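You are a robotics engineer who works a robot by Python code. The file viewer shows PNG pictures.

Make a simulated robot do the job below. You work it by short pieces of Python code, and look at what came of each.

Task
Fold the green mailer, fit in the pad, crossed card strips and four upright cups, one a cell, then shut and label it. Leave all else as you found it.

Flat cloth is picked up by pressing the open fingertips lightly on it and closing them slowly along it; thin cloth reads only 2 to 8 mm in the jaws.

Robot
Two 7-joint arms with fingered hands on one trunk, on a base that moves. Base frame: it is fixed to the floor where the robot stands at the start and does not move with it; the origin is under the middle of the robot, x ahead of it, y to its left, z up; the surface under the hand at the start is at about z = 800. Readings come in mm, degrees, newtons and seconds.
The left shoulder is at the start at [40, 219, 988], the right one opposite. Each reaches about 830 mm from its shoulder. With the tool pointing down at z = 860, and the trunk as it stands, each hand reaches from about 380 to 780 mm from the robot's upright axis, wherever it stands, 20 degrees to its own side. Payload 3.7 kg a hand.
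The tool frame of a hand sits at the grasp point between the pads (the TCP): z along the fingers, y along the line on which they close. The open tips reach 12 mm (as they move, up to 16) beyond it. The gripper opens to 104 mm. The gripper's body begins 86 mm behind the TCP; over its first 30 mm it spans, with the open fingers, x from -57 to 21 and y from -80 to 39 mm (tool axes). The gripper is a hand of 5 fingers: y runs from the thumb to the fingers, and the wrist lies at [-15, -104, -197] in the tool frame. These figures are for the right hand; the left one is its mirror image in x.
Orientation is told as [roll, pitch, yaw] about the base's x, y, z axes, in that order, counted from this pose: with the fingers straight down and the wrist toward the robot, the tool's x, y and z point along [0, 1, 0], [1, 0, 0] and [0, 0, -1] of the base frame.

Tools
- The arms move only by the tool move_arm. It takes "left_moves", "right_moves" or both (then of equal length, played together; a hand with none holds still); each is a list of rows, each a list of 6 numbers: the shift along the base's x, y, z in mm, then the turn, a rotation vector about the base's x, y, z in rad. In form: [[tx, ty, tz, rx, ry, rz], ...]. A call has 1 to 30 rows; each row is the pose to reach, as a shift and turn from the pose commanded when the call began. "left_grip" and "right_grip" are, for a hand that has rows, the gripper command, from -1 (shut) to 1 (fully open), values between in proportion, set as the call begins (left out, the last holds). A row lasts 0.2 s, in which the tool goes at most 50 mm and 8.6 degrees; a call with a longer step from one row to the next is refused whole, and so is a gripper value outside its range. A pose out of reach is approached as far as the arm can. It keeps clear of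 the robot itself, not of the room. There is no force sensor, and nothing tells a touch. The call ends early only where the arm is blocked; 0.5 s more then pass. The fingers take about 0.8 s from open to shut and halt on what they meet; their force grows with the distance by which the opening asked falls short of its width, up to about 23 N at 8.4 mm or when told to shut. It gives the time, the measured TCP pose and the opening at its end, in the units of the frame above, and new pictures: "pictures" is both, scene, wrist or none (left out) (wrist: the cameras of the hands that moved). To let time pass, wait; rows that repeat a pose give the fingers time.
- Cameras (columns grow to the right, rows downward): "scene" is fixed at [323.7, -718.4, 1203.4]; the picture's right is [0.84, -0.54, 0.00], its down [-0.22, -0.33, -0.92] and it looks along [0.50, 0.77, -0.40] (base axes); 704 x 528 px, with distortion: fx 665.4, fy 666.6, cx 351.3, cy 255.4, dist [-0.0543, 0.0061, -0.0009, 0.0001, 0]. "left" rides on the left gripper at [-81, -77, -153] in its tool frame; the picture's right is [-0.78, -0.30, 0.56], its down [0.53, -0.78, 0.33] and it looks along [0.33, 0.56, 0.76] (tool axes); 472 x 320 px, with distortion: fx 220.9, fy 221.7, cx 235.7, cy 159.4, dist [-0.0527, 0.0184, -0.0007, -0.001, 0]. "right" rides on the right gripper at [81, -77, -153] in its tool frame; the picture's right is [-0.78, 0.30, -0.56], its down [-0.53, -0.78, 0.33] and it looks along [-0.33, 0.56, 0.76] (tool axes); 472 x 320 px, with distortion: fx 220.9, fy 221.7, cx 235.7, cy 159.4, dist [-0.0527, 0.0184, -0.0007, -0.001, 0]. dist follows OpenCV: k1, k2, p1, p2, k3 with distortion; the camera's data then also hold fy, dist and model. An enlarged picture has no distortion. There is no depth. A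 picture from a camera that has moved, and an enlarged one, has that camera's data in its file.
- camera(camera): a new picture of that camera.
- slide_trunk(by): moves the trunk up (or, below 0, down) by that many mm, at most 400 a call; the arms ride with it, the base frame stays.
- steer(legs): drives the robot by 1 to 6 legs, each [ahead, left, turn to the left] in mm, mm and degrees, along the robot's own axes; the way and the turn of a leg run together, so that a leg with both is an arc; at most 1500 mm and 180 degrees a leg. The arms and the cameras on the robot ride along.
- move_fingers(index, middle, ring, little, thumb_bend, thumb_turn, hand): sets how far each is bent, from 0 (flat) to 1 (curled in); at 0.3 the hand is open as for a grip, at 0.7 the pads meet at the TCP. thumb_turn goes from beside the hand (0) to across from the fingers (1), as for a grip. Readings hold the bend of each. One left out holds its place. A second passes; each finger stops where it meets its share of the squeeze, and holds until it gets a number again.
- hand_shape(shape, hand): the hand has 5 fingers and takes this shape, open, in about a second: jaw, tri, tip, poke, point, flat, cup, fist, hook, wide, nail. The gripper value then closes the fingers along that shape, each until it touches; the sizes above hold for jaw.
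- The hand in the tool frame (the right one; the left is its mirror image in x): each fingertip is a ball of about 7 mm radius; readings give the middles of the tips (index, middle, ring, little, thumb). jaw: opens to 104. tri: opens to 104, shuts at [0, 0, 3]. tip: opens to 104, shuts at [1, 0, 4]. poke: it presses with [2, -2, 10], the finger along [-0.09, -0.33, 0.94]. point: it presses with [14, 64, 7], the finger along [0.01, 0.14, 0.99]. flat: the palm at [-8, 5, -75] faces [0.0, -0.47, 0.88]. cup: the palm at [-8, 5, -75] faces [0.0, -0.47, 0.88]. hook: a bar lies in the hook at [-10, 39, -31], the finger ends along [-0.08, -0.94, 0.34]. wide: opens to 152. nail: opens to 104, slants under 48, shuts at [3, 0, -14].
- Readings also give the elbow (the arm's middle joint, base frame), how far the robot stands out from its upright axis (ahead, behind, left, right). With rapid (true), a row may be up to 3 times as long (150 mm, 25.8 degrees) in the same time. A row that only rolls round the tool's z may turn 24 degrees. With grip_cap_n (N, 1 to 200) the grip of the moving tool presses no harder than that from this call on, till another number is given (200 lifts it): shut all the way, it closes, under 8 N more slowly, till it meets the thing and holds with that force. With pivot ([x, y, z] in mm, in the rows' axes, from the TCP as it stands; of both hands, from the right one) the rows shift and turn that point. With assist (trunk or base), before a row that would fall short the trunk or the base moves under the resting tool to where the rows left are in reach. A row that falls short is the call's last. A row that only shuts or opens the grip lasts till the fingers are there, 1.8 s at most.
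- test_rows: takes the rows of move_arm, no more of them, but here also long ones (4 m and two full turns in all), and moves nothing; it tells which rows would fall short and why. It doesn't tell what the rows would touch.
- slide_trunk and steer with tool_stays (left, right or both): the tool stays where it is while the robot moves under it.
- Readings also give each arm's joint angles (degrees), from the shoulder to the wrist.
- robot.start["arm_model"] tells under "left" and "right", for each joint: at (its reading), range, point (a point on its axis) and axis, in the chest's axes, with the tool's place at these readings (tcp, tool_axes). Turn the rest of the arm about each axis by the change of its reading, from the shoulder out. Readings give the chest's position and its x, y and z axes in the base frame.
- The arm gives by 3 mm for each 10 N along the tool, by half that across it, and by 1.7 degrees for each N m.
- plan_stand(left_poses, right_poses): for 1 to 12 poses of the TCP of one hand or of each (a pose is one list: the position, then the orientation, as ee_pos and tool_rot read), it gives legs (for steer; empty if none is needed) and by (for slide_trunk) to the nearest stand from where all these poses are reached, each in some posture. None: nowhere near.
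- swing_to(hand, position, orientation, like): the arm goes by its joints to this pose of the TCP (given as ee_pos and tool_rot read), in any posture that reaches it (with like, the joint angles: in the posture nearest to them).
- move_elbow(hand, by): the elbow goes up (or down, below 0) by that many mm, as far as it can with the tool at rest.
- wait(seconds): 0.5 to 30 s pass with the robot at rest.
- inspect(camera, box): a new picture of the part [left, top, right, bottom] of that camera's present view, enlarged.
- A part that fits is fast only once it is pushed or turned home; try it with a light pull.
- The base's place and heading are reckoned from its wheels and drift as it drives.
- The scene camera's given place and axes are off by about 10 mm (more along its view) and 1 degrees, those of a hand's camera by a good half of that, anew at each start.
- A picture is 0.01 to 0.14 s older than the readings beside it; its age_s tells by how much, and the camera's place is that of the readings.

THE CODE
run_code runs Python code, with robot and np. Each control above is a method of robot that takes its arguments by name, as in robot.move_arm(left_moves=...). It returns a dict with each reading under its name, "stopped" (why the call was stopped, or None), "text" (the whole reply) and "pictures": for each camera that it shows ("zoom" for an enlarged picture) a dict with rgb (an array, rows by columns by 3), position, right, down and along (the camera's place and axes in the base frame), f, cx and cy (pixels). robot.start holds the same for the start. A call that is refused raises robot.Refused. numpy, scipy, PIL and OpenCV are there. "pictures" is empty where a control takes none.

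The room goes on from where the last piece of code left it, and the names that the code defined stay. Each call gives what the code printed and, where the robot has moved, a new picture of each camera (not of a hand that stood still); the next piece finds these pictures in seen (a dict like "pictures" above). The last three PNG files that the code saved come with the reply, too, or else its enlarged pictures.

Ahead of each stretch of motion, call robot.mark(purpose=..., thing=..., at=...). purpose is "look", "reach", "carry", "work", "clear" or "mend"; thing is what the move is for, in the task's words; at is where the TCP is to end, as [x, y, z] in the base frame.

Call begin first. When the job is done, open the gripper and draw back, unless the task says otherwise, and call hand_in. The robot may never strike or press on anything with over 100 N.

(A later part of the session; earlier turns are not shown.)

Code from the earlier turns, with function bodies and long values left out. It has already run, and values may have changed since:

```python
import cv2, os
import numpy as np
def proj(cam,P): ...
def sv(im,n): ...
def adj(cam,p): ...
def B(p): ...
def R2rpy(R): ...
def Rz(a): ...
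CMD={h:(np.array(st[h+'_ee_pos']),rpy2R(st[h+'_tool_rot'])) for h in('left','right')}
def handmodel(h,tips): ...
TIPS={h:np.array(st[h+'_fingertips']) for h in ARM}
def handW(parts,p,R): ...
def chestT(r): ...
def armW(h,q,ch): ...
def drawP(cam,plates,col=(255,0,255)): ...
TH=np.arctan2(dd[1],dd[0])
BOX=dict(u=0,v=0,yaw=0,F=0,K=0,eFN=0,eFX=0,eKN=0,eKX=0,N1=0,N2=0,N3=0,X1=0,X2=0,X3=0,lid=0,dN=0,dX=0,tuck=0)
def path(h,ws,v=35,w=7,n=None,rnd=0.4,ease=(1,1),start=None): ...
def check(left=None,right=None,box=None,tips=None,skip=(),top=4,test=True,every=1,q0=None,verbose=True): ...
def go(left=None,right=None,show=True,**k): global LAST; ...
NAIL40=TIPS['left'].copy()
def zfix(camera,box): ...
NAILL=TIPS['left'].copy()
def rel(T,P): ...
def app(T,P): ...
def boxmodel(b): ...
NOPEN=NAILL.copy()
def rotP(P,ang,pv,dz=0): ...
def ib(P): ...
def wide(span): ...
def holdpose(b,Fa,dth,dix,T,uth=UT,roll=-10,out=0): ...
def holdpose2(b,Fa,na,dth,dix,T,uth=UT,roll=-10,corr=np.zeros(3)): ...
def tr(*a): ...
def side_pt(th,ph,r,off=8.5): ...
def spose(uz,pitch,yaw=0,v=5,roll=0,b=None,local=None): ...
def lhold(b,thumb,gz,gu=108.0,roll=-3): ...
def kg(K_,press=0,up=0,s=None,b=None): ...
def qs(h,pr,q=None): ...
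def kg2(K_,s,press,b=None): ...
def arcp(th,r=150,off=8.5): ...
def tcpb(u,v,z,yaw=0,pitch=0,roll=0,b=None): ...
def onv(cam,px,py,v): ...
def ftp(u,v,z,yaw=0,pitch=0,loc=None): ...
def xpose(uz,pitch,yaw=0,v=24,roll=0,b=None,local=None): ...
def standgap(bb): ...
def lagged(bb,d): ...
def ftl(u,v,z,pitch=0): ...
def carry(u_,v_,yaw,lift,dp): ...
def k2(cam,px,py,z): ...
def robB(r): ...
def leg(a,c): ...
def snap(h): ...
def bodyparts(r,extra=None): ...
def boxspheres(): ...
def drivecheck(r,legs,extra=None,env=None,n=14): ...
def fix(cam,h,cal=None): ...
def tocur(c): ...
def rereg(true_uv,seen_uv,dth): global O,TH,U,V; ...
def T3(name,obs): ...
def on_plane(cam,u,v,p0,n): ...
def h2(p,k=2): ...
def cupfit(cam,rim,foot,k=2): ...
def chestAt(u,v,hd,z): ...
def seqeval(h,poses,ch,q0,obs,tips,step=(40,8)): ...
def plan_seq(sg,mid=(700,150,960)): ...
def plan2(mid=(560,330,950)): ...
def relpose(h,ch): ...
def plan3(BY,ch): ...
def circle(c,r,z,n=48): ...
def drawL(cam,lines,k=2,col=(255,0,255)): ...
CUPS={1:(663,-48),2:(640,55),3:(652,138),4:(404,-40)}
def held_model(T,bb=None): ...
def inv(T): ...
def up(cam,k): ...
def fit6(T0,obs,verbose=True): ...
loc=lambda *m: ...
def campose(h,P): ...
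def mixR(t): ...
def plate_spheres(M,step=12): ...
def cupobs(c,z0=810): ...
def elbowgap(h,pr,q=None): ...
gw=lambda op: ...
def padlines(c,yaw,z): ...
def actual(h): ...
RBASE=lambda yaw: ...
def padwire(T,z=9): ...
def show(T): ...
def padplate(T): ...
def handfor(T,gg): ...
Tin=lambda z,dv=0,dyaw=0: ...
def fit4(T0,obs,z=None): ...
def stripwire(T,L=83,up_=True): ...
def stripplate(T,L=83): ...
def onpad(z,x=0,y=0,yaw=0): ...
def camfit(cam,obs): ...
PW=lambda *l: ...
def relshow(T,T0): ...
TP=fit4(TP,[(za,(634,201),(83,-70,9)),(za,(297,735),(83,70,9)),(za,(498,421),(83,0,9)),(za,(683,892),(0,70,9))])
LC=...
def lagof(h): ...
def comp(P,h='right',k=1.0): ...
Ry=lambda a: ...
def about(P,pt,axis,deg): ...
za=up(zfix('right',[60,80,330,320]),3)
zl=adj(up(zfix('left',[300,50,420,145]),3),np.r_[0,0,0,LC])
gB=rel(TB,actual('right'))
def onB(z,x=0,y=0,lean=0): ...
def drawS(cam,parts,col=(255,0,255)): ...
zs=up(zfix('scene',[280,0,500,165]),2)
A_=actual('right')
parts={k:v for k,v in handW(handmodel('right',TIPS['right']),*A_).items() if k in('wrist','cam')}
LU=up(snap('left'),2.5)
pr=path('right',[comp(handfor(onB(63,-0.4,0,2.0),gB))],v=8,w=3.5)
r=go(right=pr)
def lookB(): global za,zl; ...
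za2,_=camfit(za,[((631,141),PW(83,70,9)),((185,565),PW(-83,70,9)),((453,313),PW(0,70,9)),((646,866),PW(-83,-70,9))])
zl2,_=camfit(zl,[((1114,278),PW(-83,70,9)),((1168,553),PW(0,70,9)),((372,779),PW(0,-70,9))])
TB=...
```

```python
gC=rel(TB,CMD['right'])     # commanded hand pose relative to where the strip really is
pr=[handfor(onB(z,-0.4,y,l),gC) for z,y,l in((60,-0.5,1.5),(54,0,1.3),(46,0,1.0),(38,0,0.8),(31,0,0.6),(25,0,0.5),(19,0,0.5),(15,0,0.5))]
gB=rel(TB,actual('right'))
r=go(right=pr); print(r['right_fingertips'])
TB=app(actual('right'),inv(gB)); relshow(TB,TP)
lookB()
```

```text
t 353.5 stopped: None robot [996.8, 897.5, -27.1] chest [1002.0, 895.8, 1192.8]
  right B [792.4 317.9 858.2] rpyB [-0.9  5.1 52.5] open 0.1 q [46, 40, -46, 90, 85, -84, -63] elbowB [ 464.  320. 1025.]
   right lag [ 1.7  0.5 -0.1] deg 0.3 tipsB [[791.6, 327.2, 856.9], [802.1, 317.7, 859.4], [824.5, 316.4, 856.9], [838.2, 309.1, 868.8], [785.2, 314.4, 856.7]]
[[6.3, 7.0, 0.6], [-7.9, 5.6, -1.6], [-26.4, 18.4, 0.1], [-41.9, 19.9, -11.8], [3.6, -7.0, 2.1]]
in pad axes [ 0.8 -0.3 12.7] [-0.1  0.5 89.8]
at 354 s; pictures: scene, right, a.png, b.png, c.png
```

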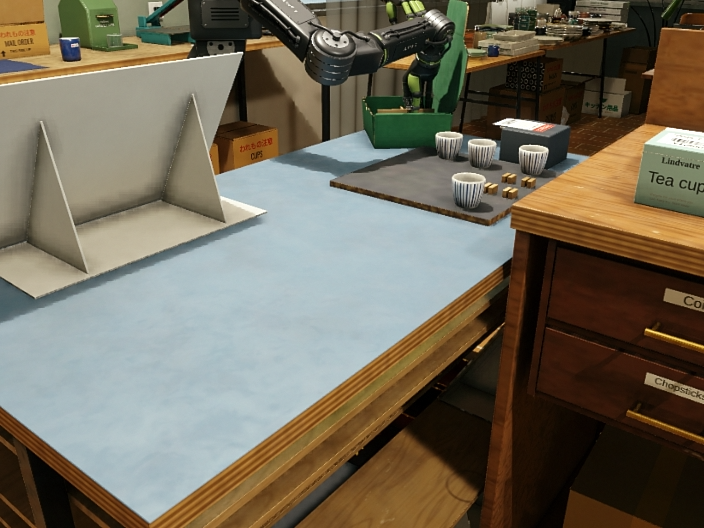

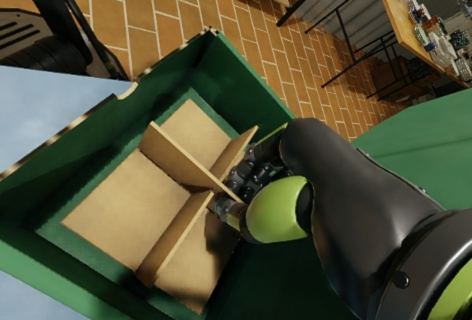

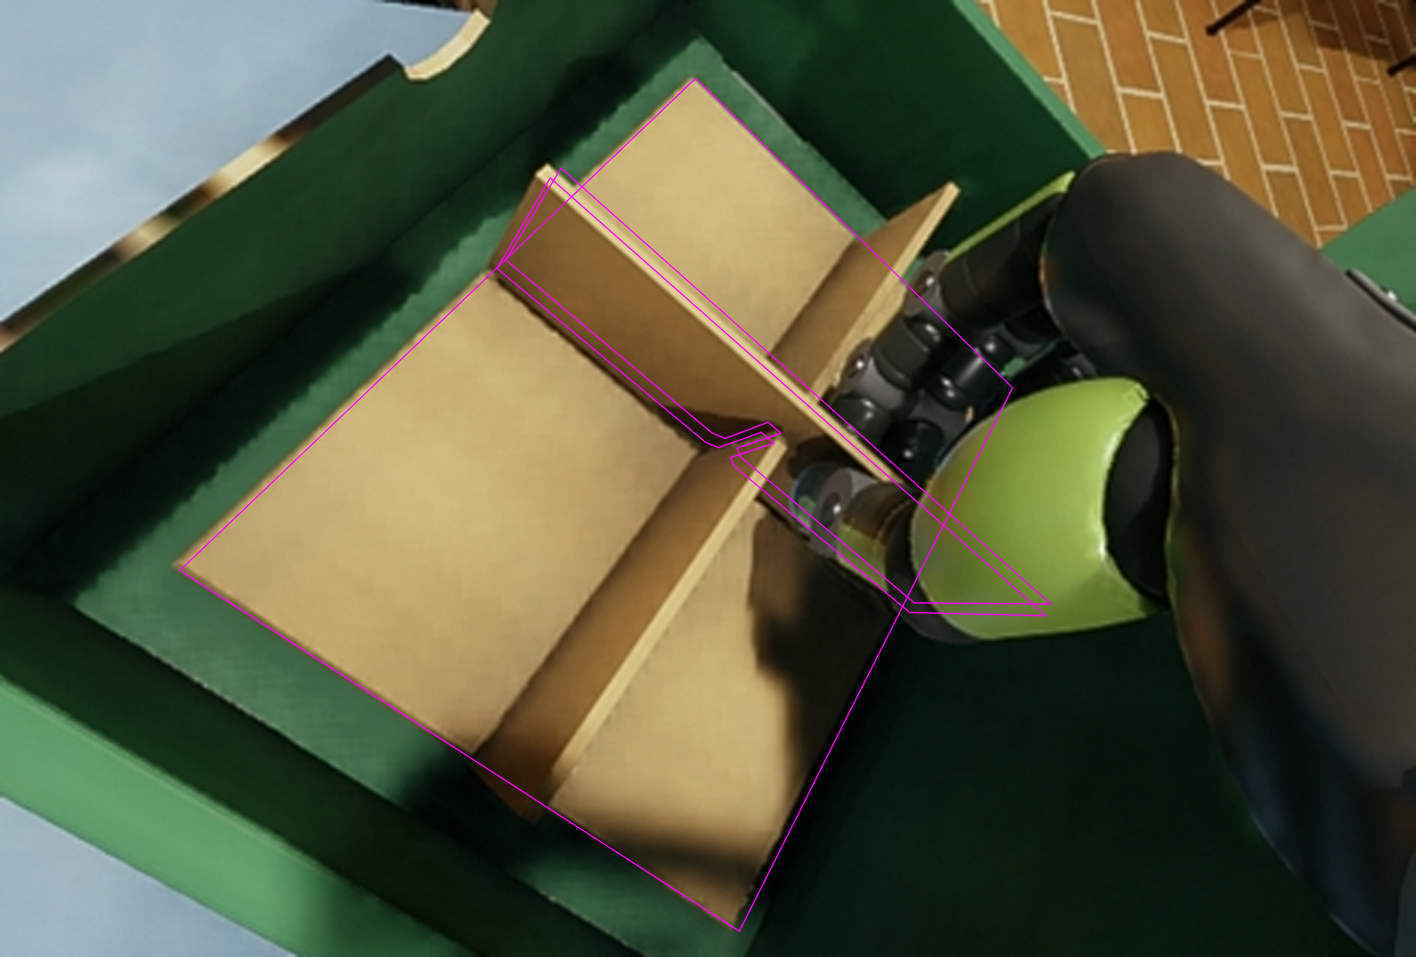

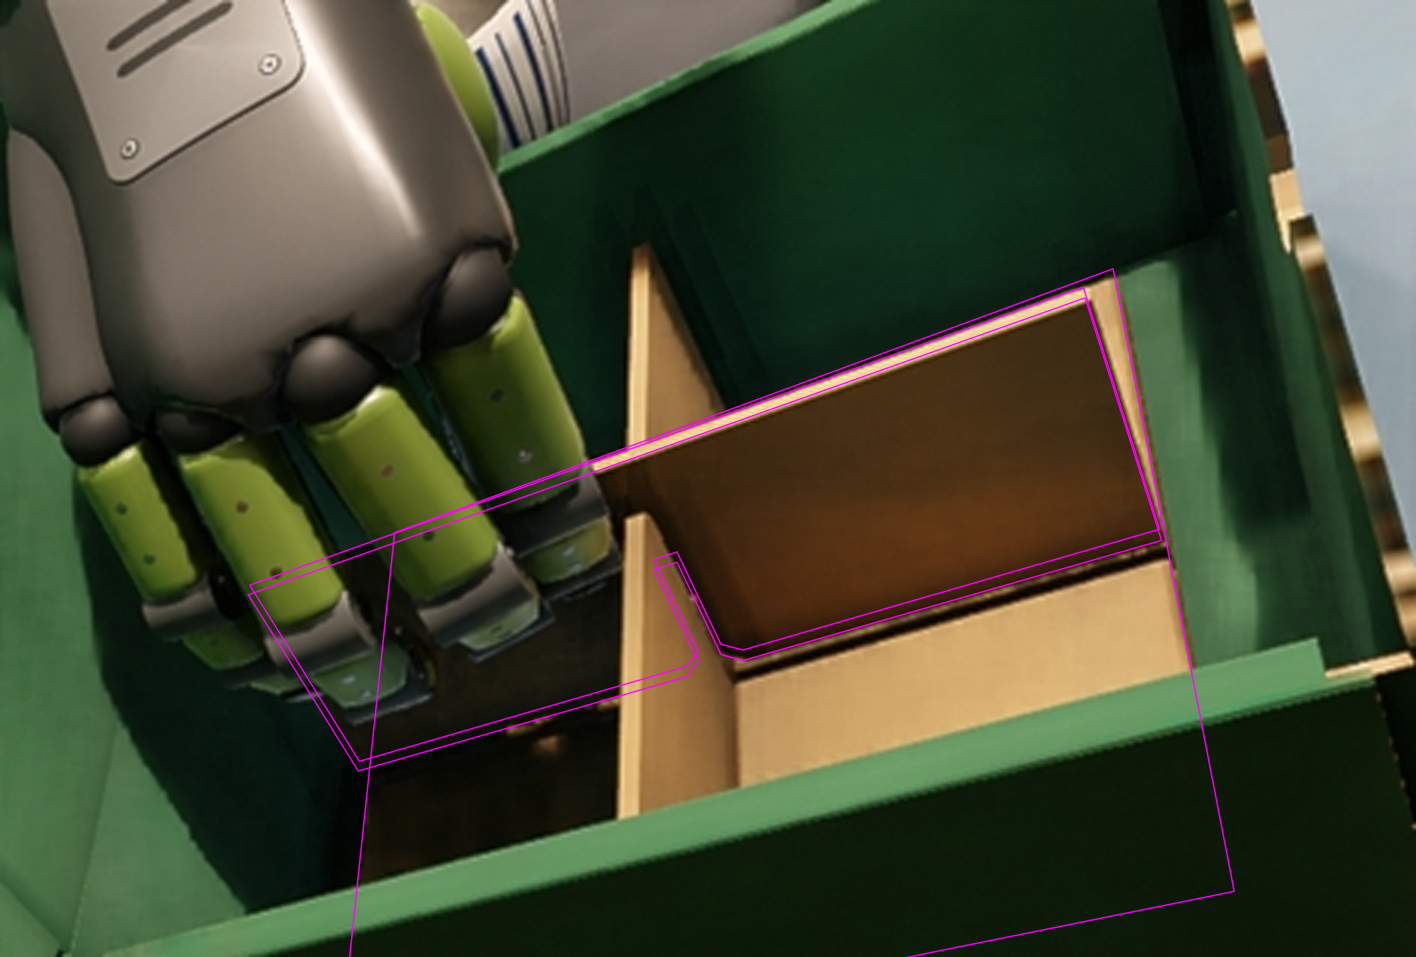

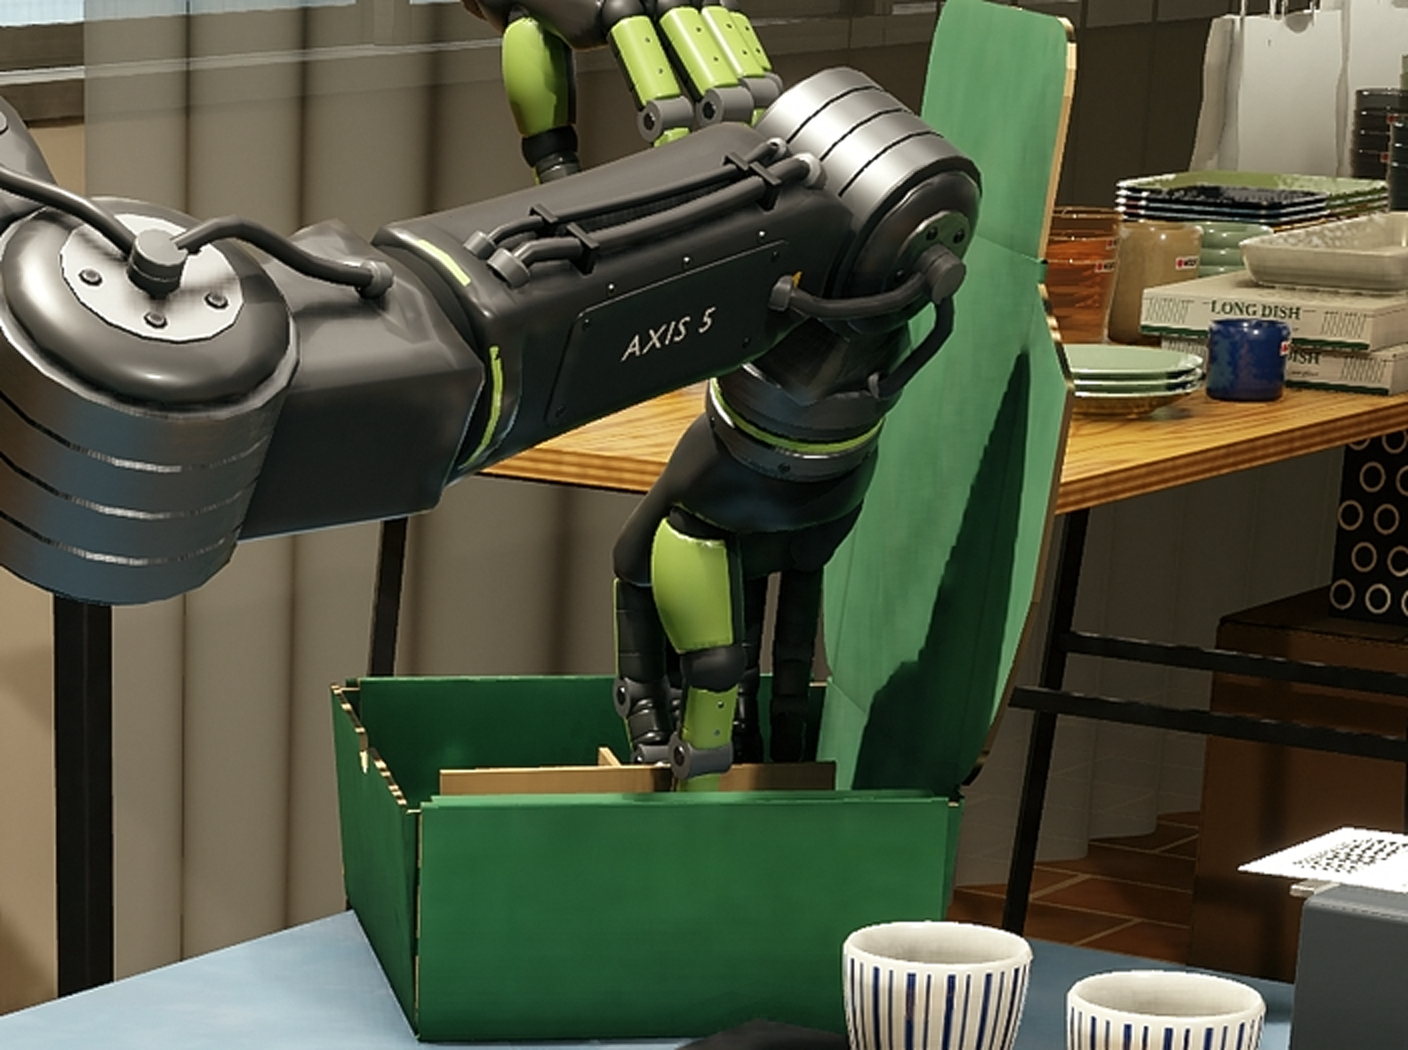

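```python
import inspect as _i
lookB(); print(TB, relshow(TP,TB) if 'relshow' in globals() else '')
```

```text
in pad axes [  0.4   0.8 -12.6] [  0.5   0.1 -89.8]
(array([1311.13849423,  536.81201015,  813.9921667 ]), array([[-0.87437818, -0.48518308, -0.00775762],
       [ 0.48517734, -0.87441151,  0.00273237],
       [-0.00810905, -0.0013747 ,  0.99996618]])) None
at 354 s; pictures: a.png, b.png, c.png
```

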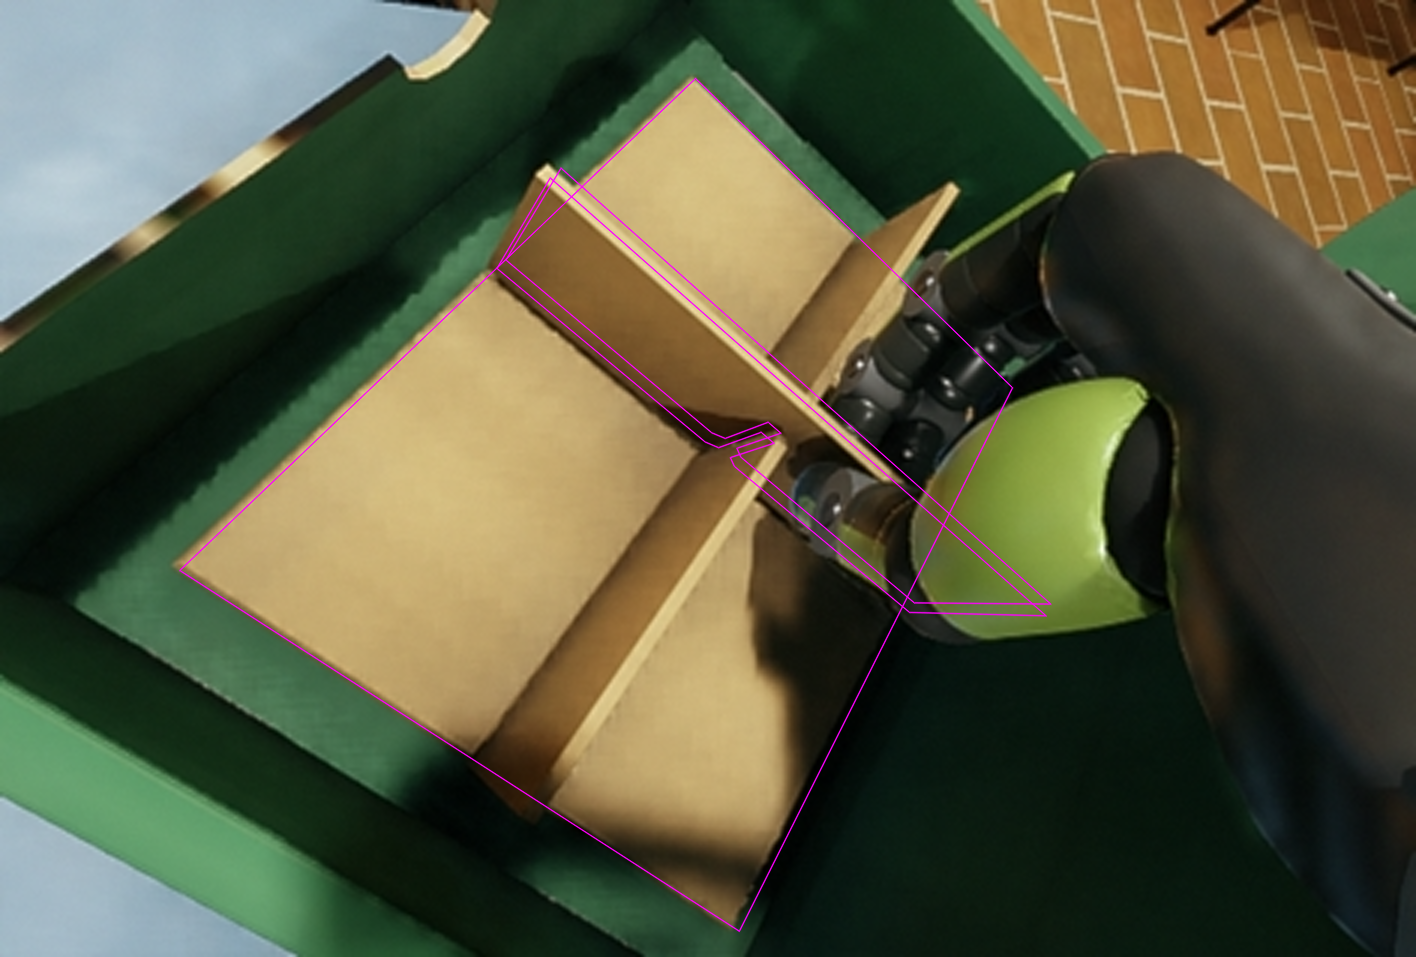

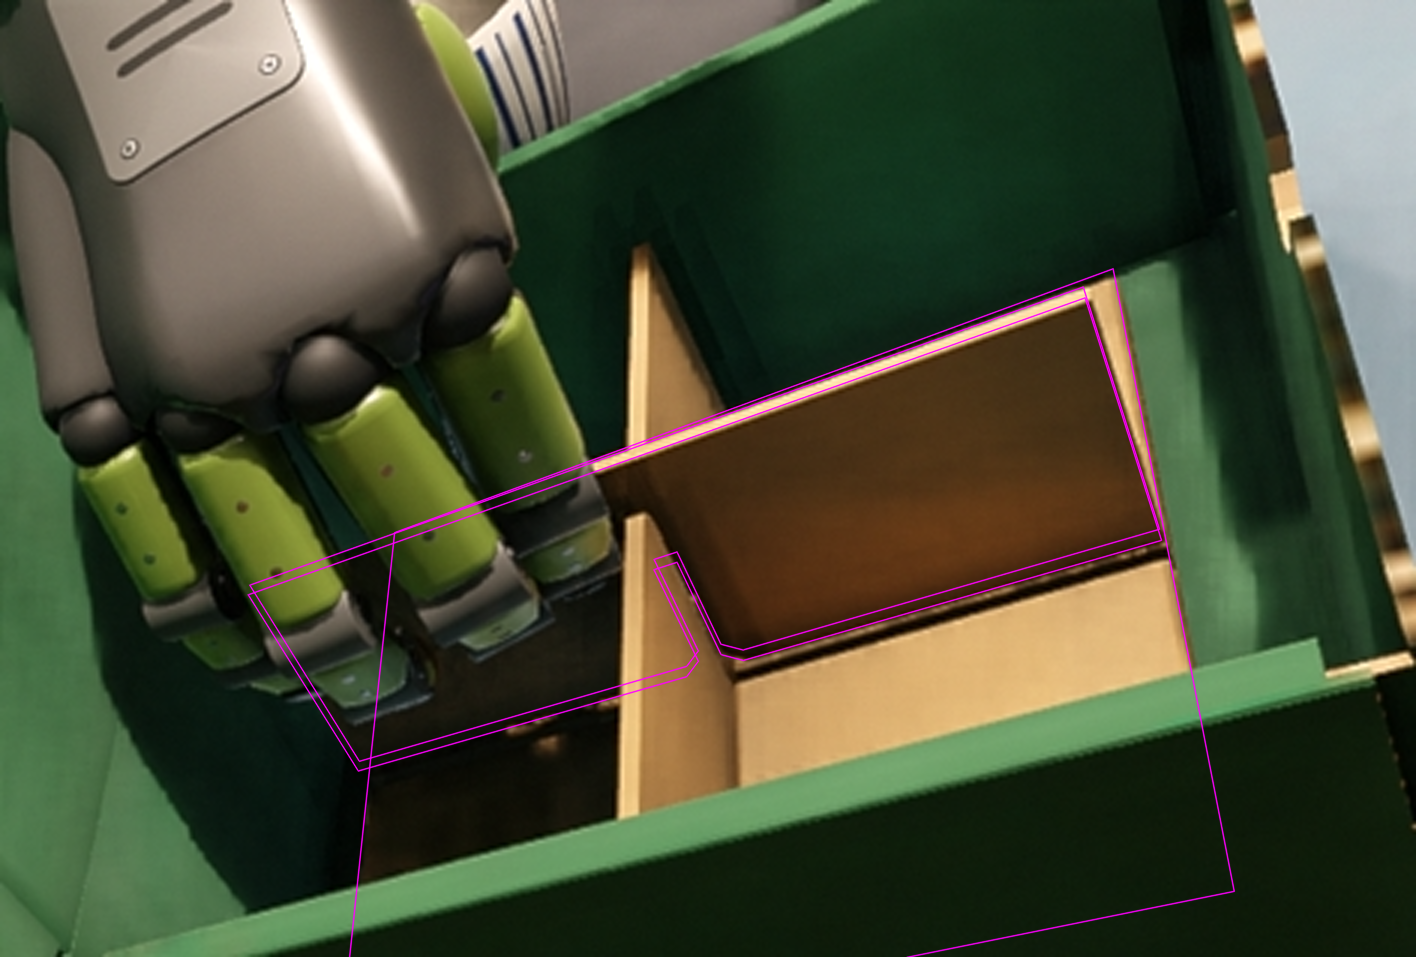

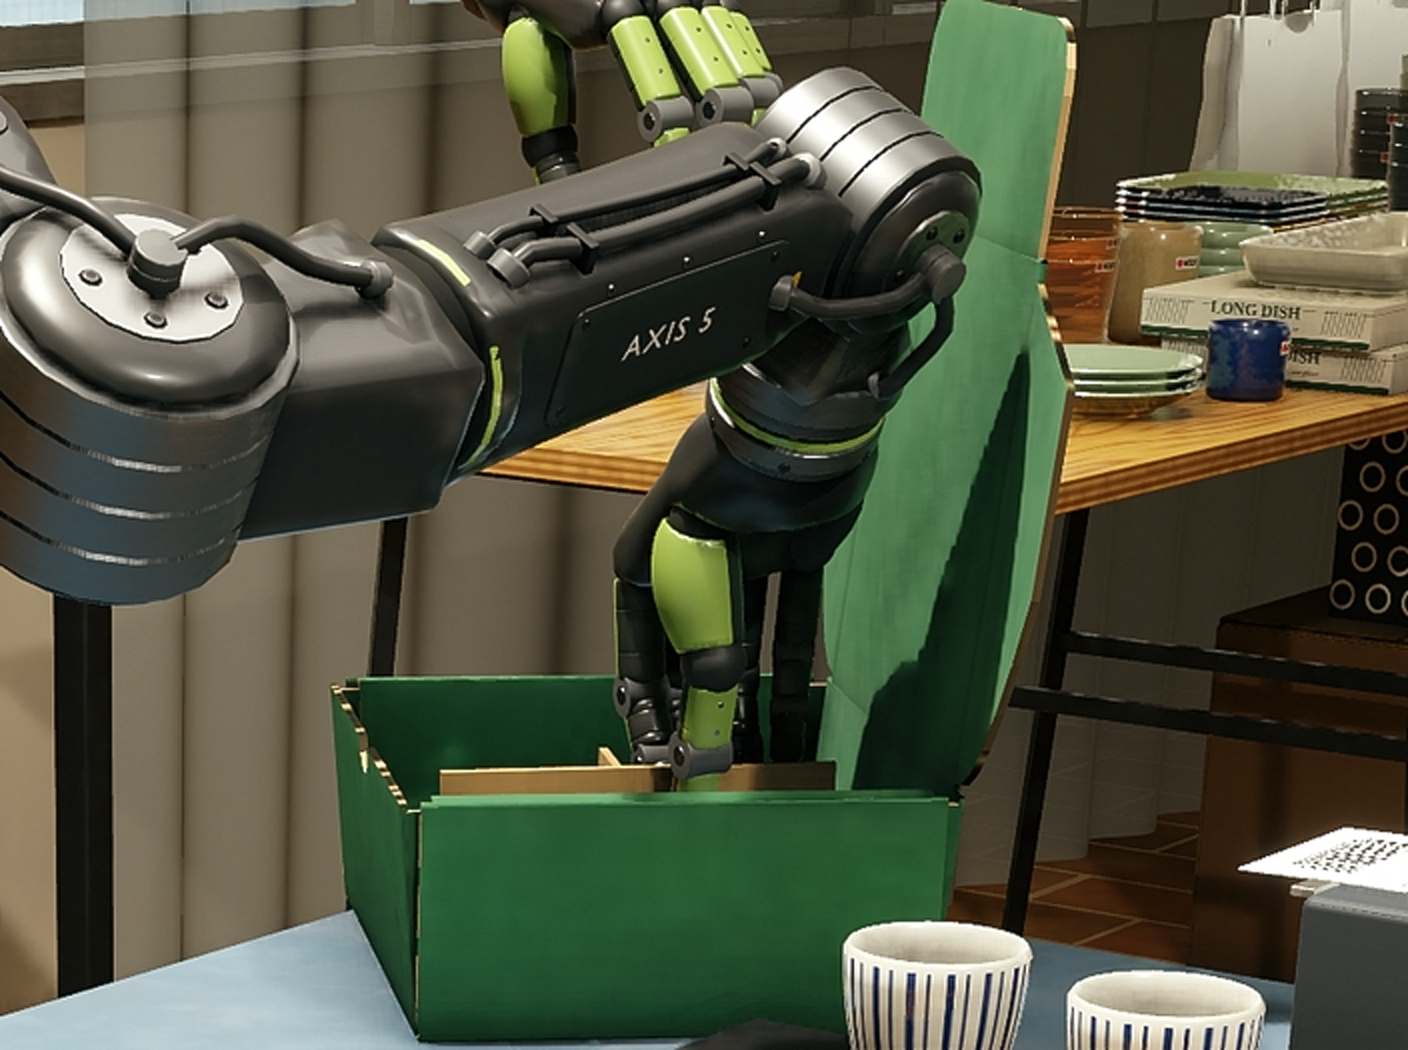

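```python
c=CMD['right']; print(tcpb(c) if False else B(c[0]).round(1)); 
relshow(app(c,inv(gC)),TP)
ws=[(c[0]+np.array([0,0,-dz]),c[1]) for dz in (2.5,6,9.5,11.5,12)]
robot.mark(purpose='work',thing='card strip',at=ws[-1][0].tolist())
r=go(right=ws)
TB=app(actual('right'),inv(gC)); relshow(TB,TP); lookB()
```

```text
[790.7 317.4 858.3]
in pad axes [-0.4  0.  15. ] [-0.   0.5 90. ]
t 354.7 stopped: None robot [996.8, 897.5, -27.1] chest [1001.9, 895.8, 1192.8]
  right B [791.9 318.5 848.5] rpyB [-0.9  5.1 52.5] open 0.1 q [44, 40, -46, 89, 84, -84, -64] elbowB [ 466.  318. 1024.]
   right lag [1.2 1.1 2.2] deg 0.3 tipsB [[791.1, 327.8, 847.2], [801.9, 316.8, 849.5], [824.0, 317.0, 847.2], [837.7, 309.7, 859.1], [784.7, 315.0, 847.0]]
in pad axes [1.4 0.1 5.3] [-0.2  0.4 89.8]
at 355 s; pictures: scene, right, a.png, b.png, c.png
```

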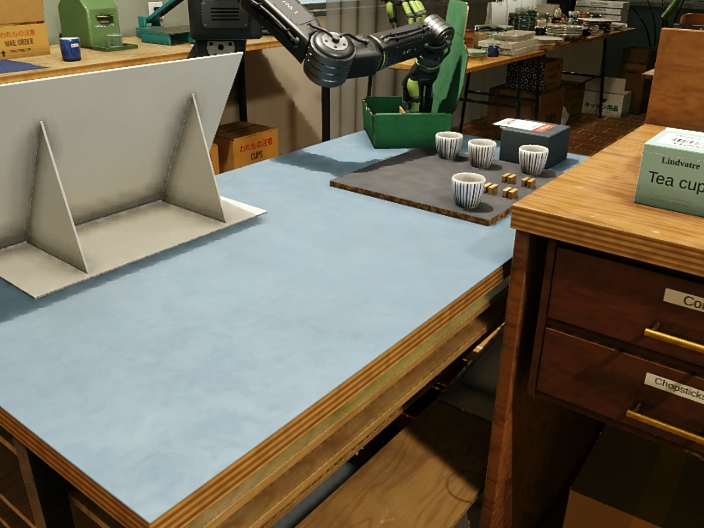

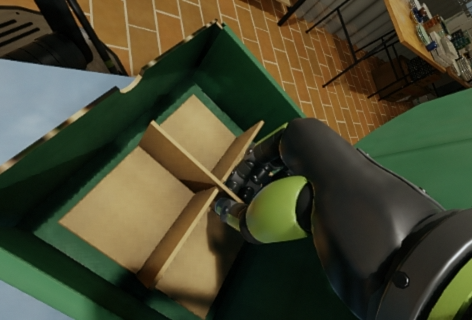

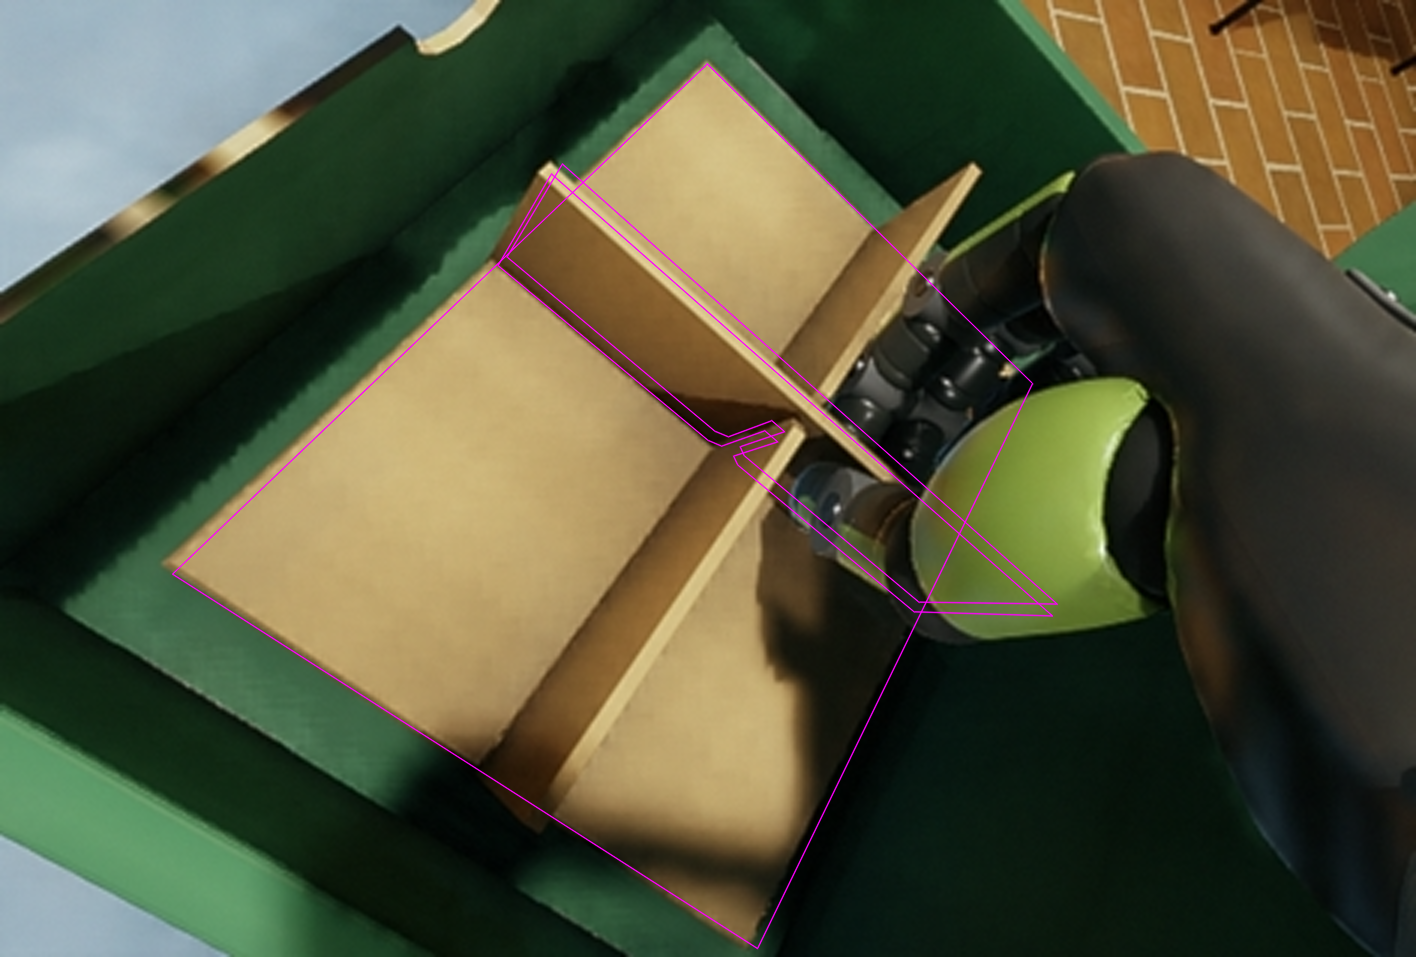

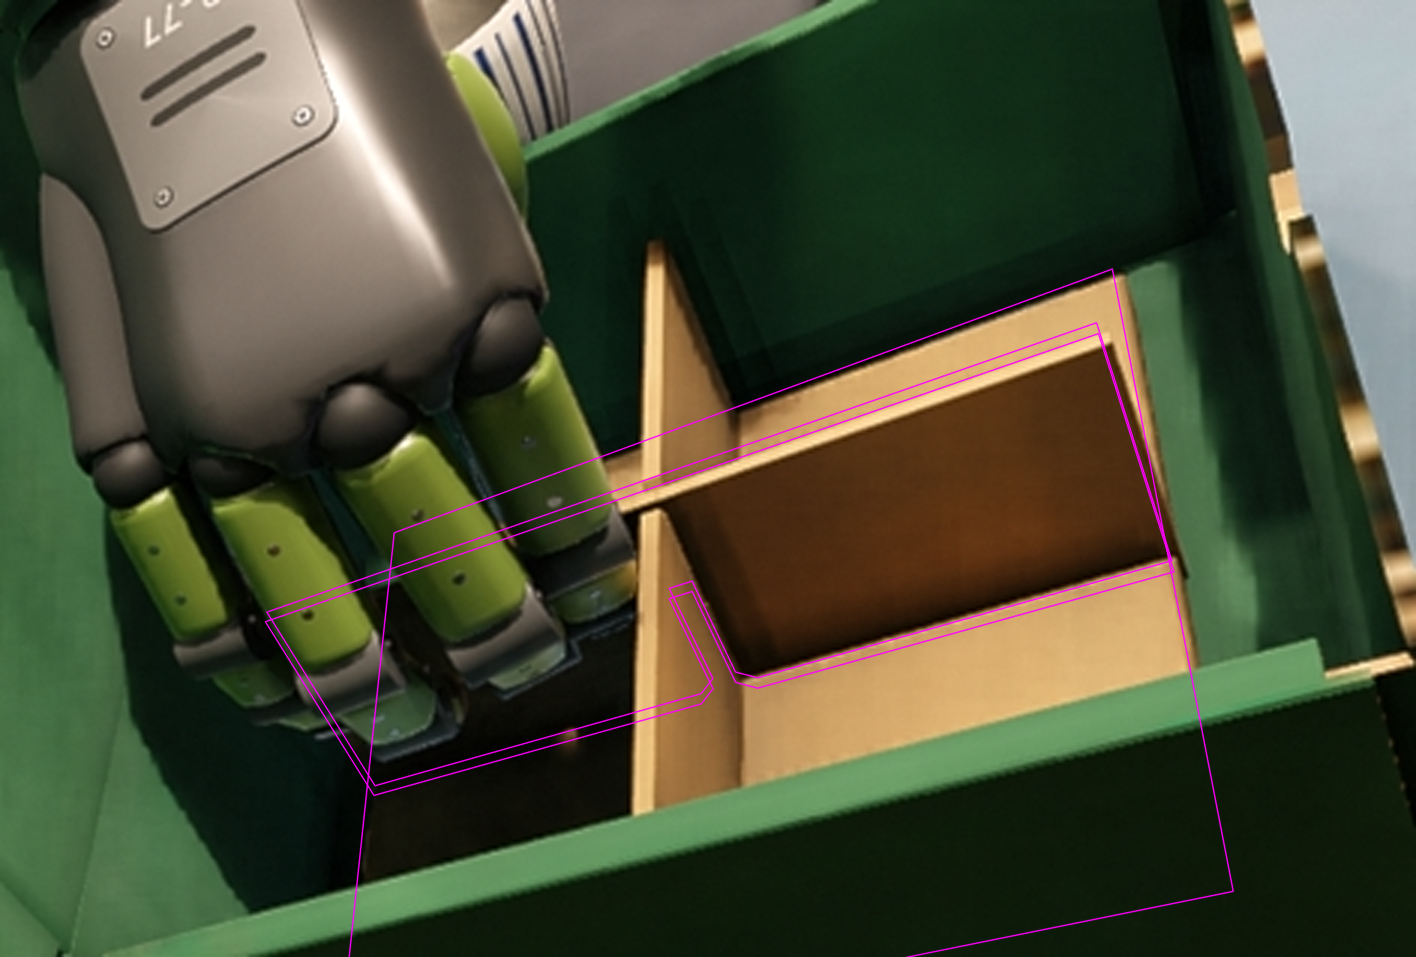

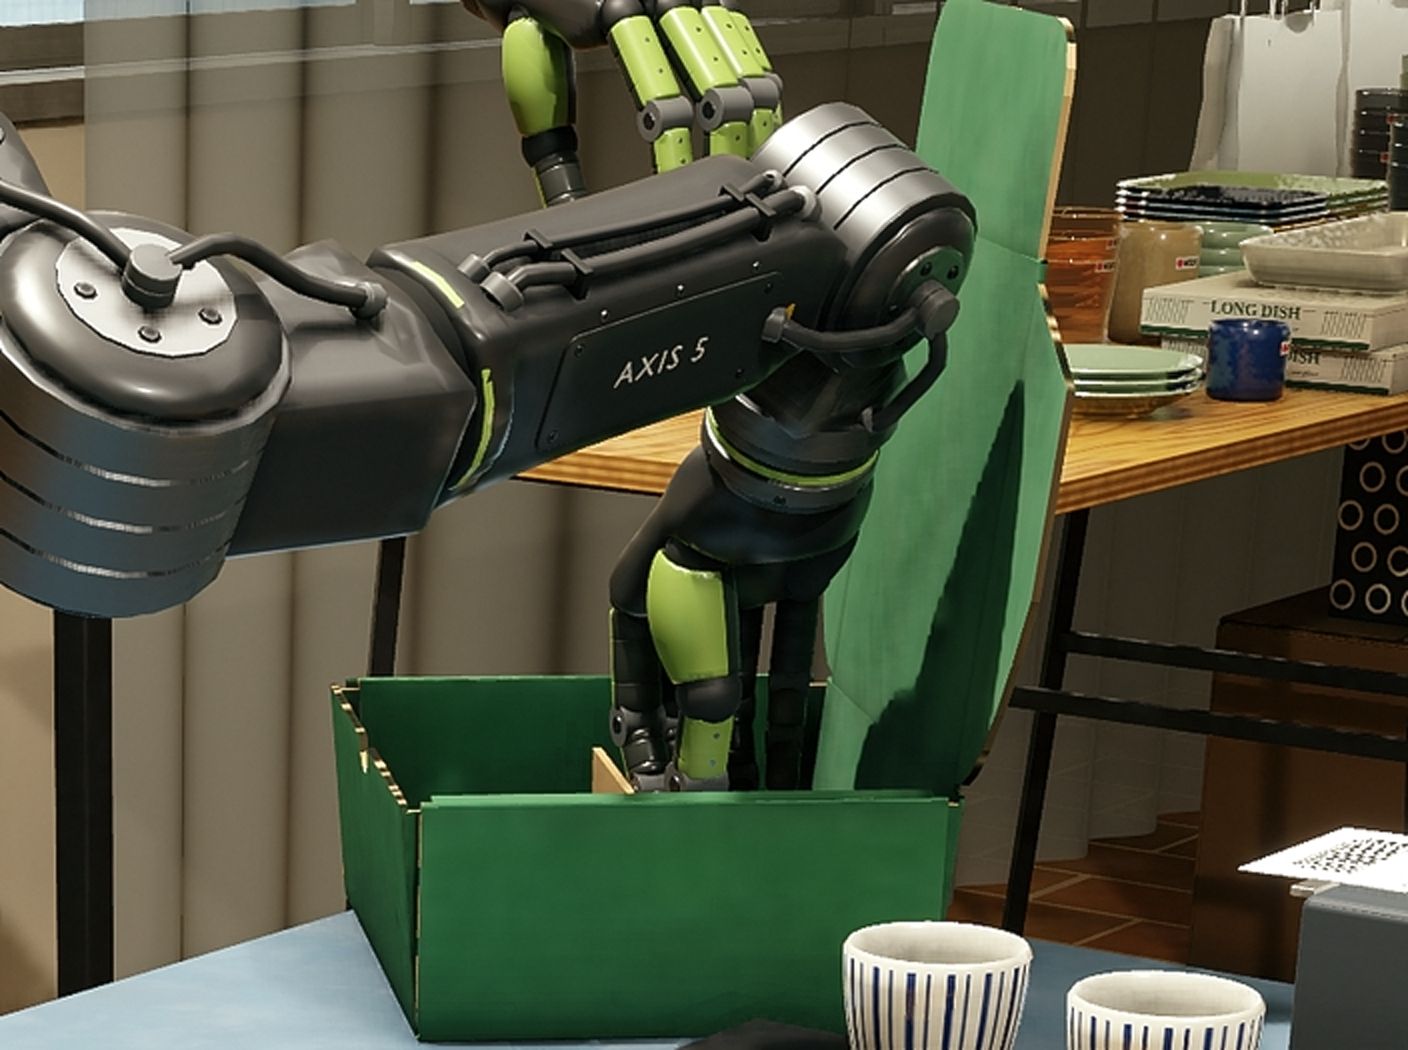

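```python
z1=up(zfix('left',[335,80,375,110]),3); sv(z1['rgb'],'a.png')
z2=up(zfix('right',[185,160,255,215]),3); sv(z2['rgb'],'b.png')
```

```text
at 355 s; pictures: a.png, b.png
```

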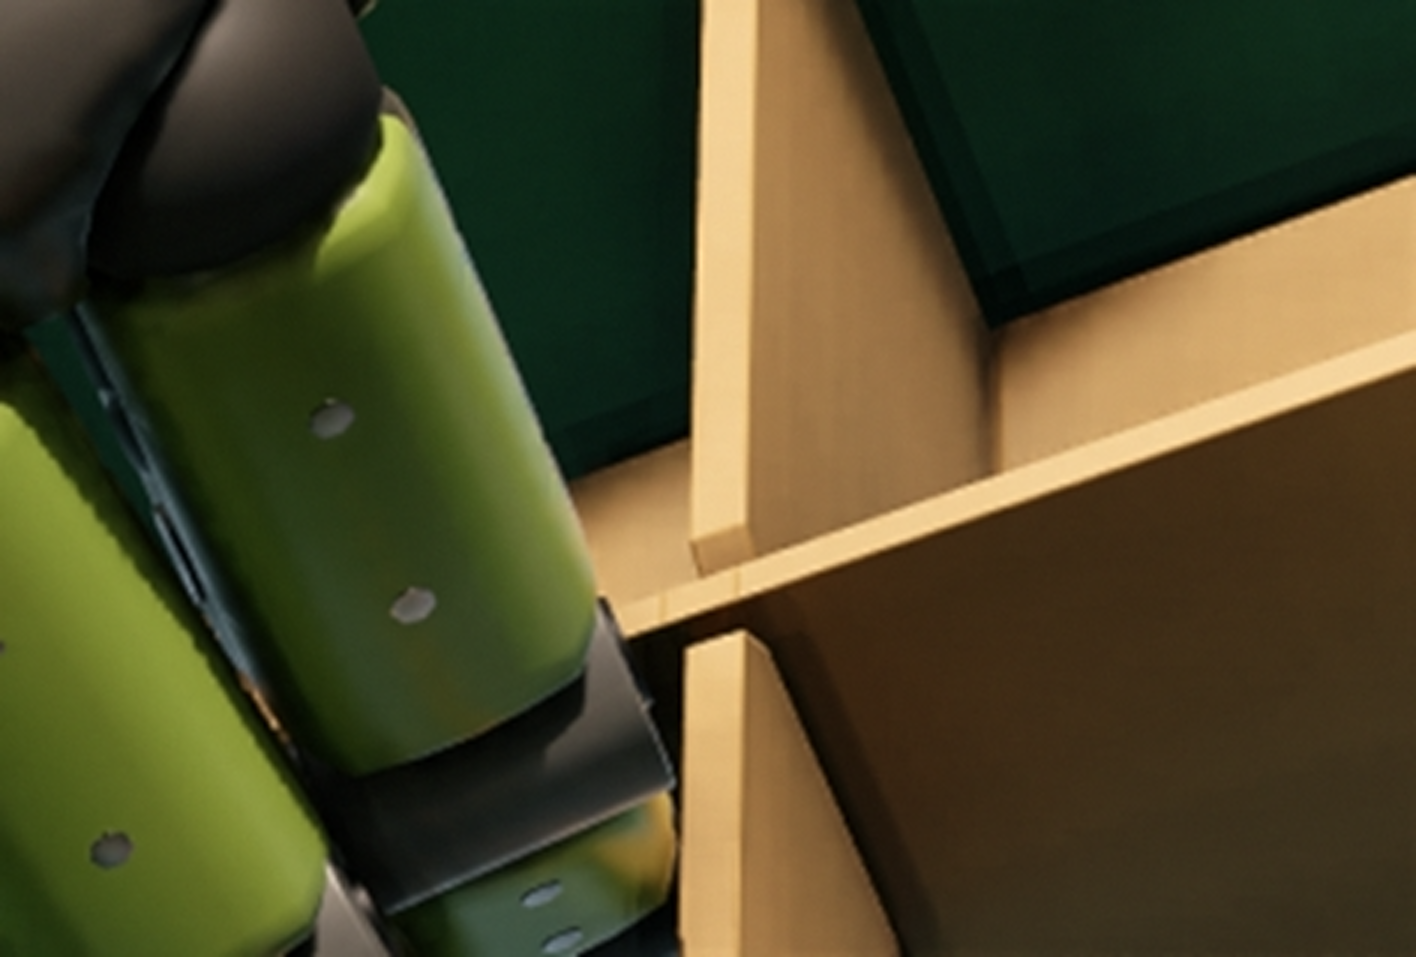

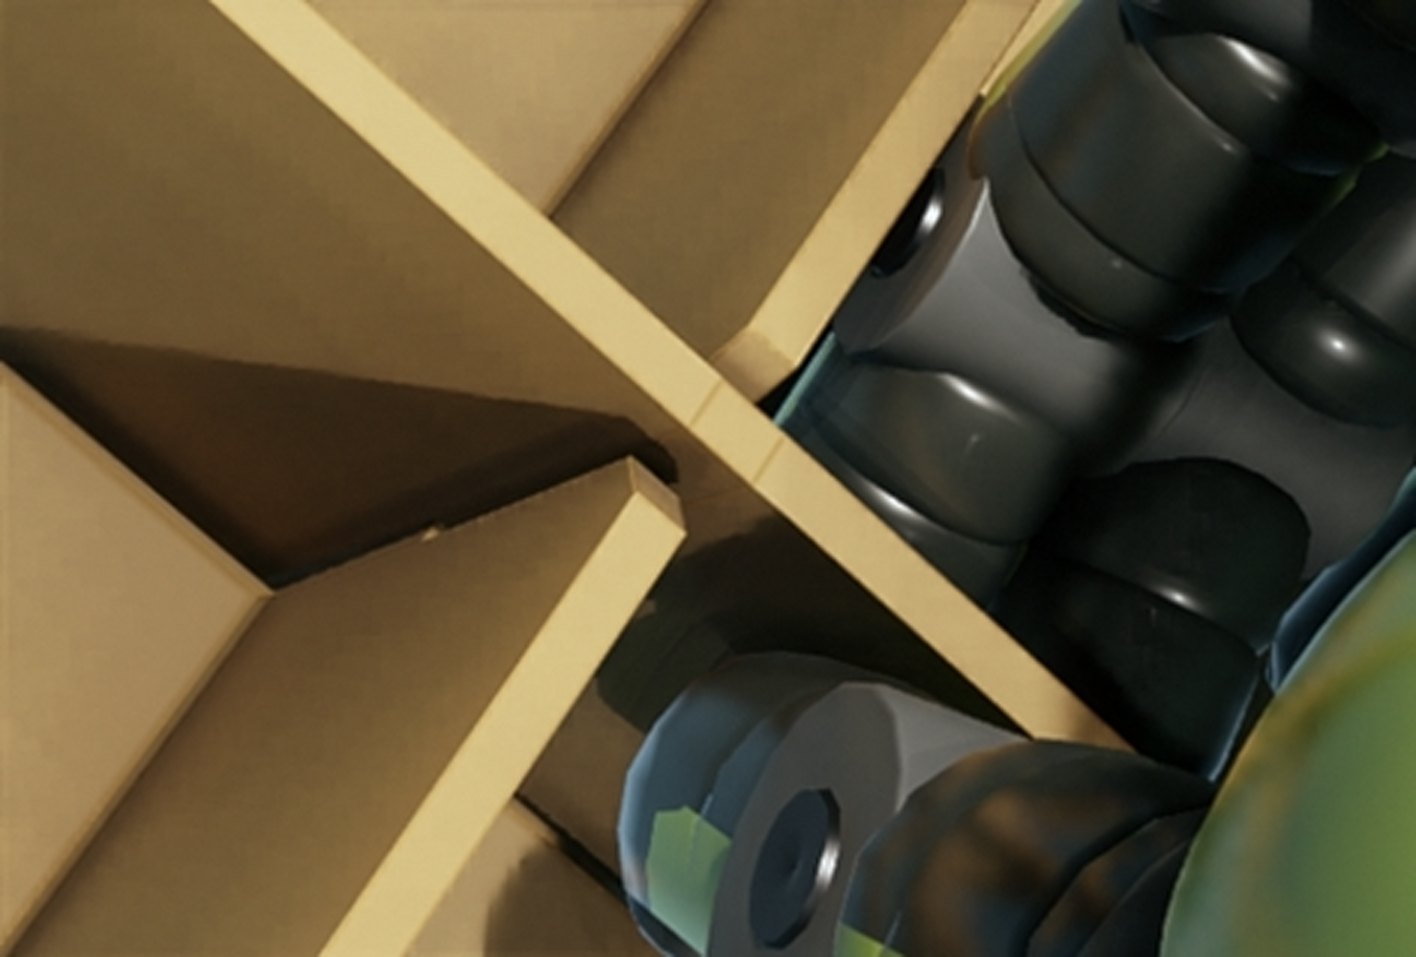

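```python
print(NAIL40, NAILL, NOPEN)
zc=up(zfix('scene',[425,120,555,220]),2); 
L=[]
for k,c in CUPS.items():
    L+= [circle(c,29.3,860)] if False else []
print(CUPS)
sv(drawL(zc,[circle(c,29.3,860) for c in CUPS.values()]+[circle(c,28.3,848) for c in CUPS.values()],k=1),'a.png')
```

```text
[[ -2.   28.   -5. ]
 [  9.   -2.7 -45.9]
 [ 25.2  -7.8 -52.2]
 [ 37.   -8.6 -56.1]
 [ -2.  -28.   -5. ]] [[ -0.8  27.6 -13.8]
 [  8.9  -4.5 -46.7]
 [ 24.9  -7.  -55. ]
 [ 36.2  -9.7 -62.3]
 [ -1.7 -26.8 -15.1]] [[  0.2  58.3   2.8]
 [  8.9  -4.5 -46.7]
 [ 24.9  -7.  -55. ]
 [ 36.2  -9.7 -62.3]
 [ -1.2 -58.9   1.8]]
{1: (660.5, -49.5), 2: (640, 55), 3: (652, 138), 4: (404, -40)}
at 355 s; pictures: a.png
```

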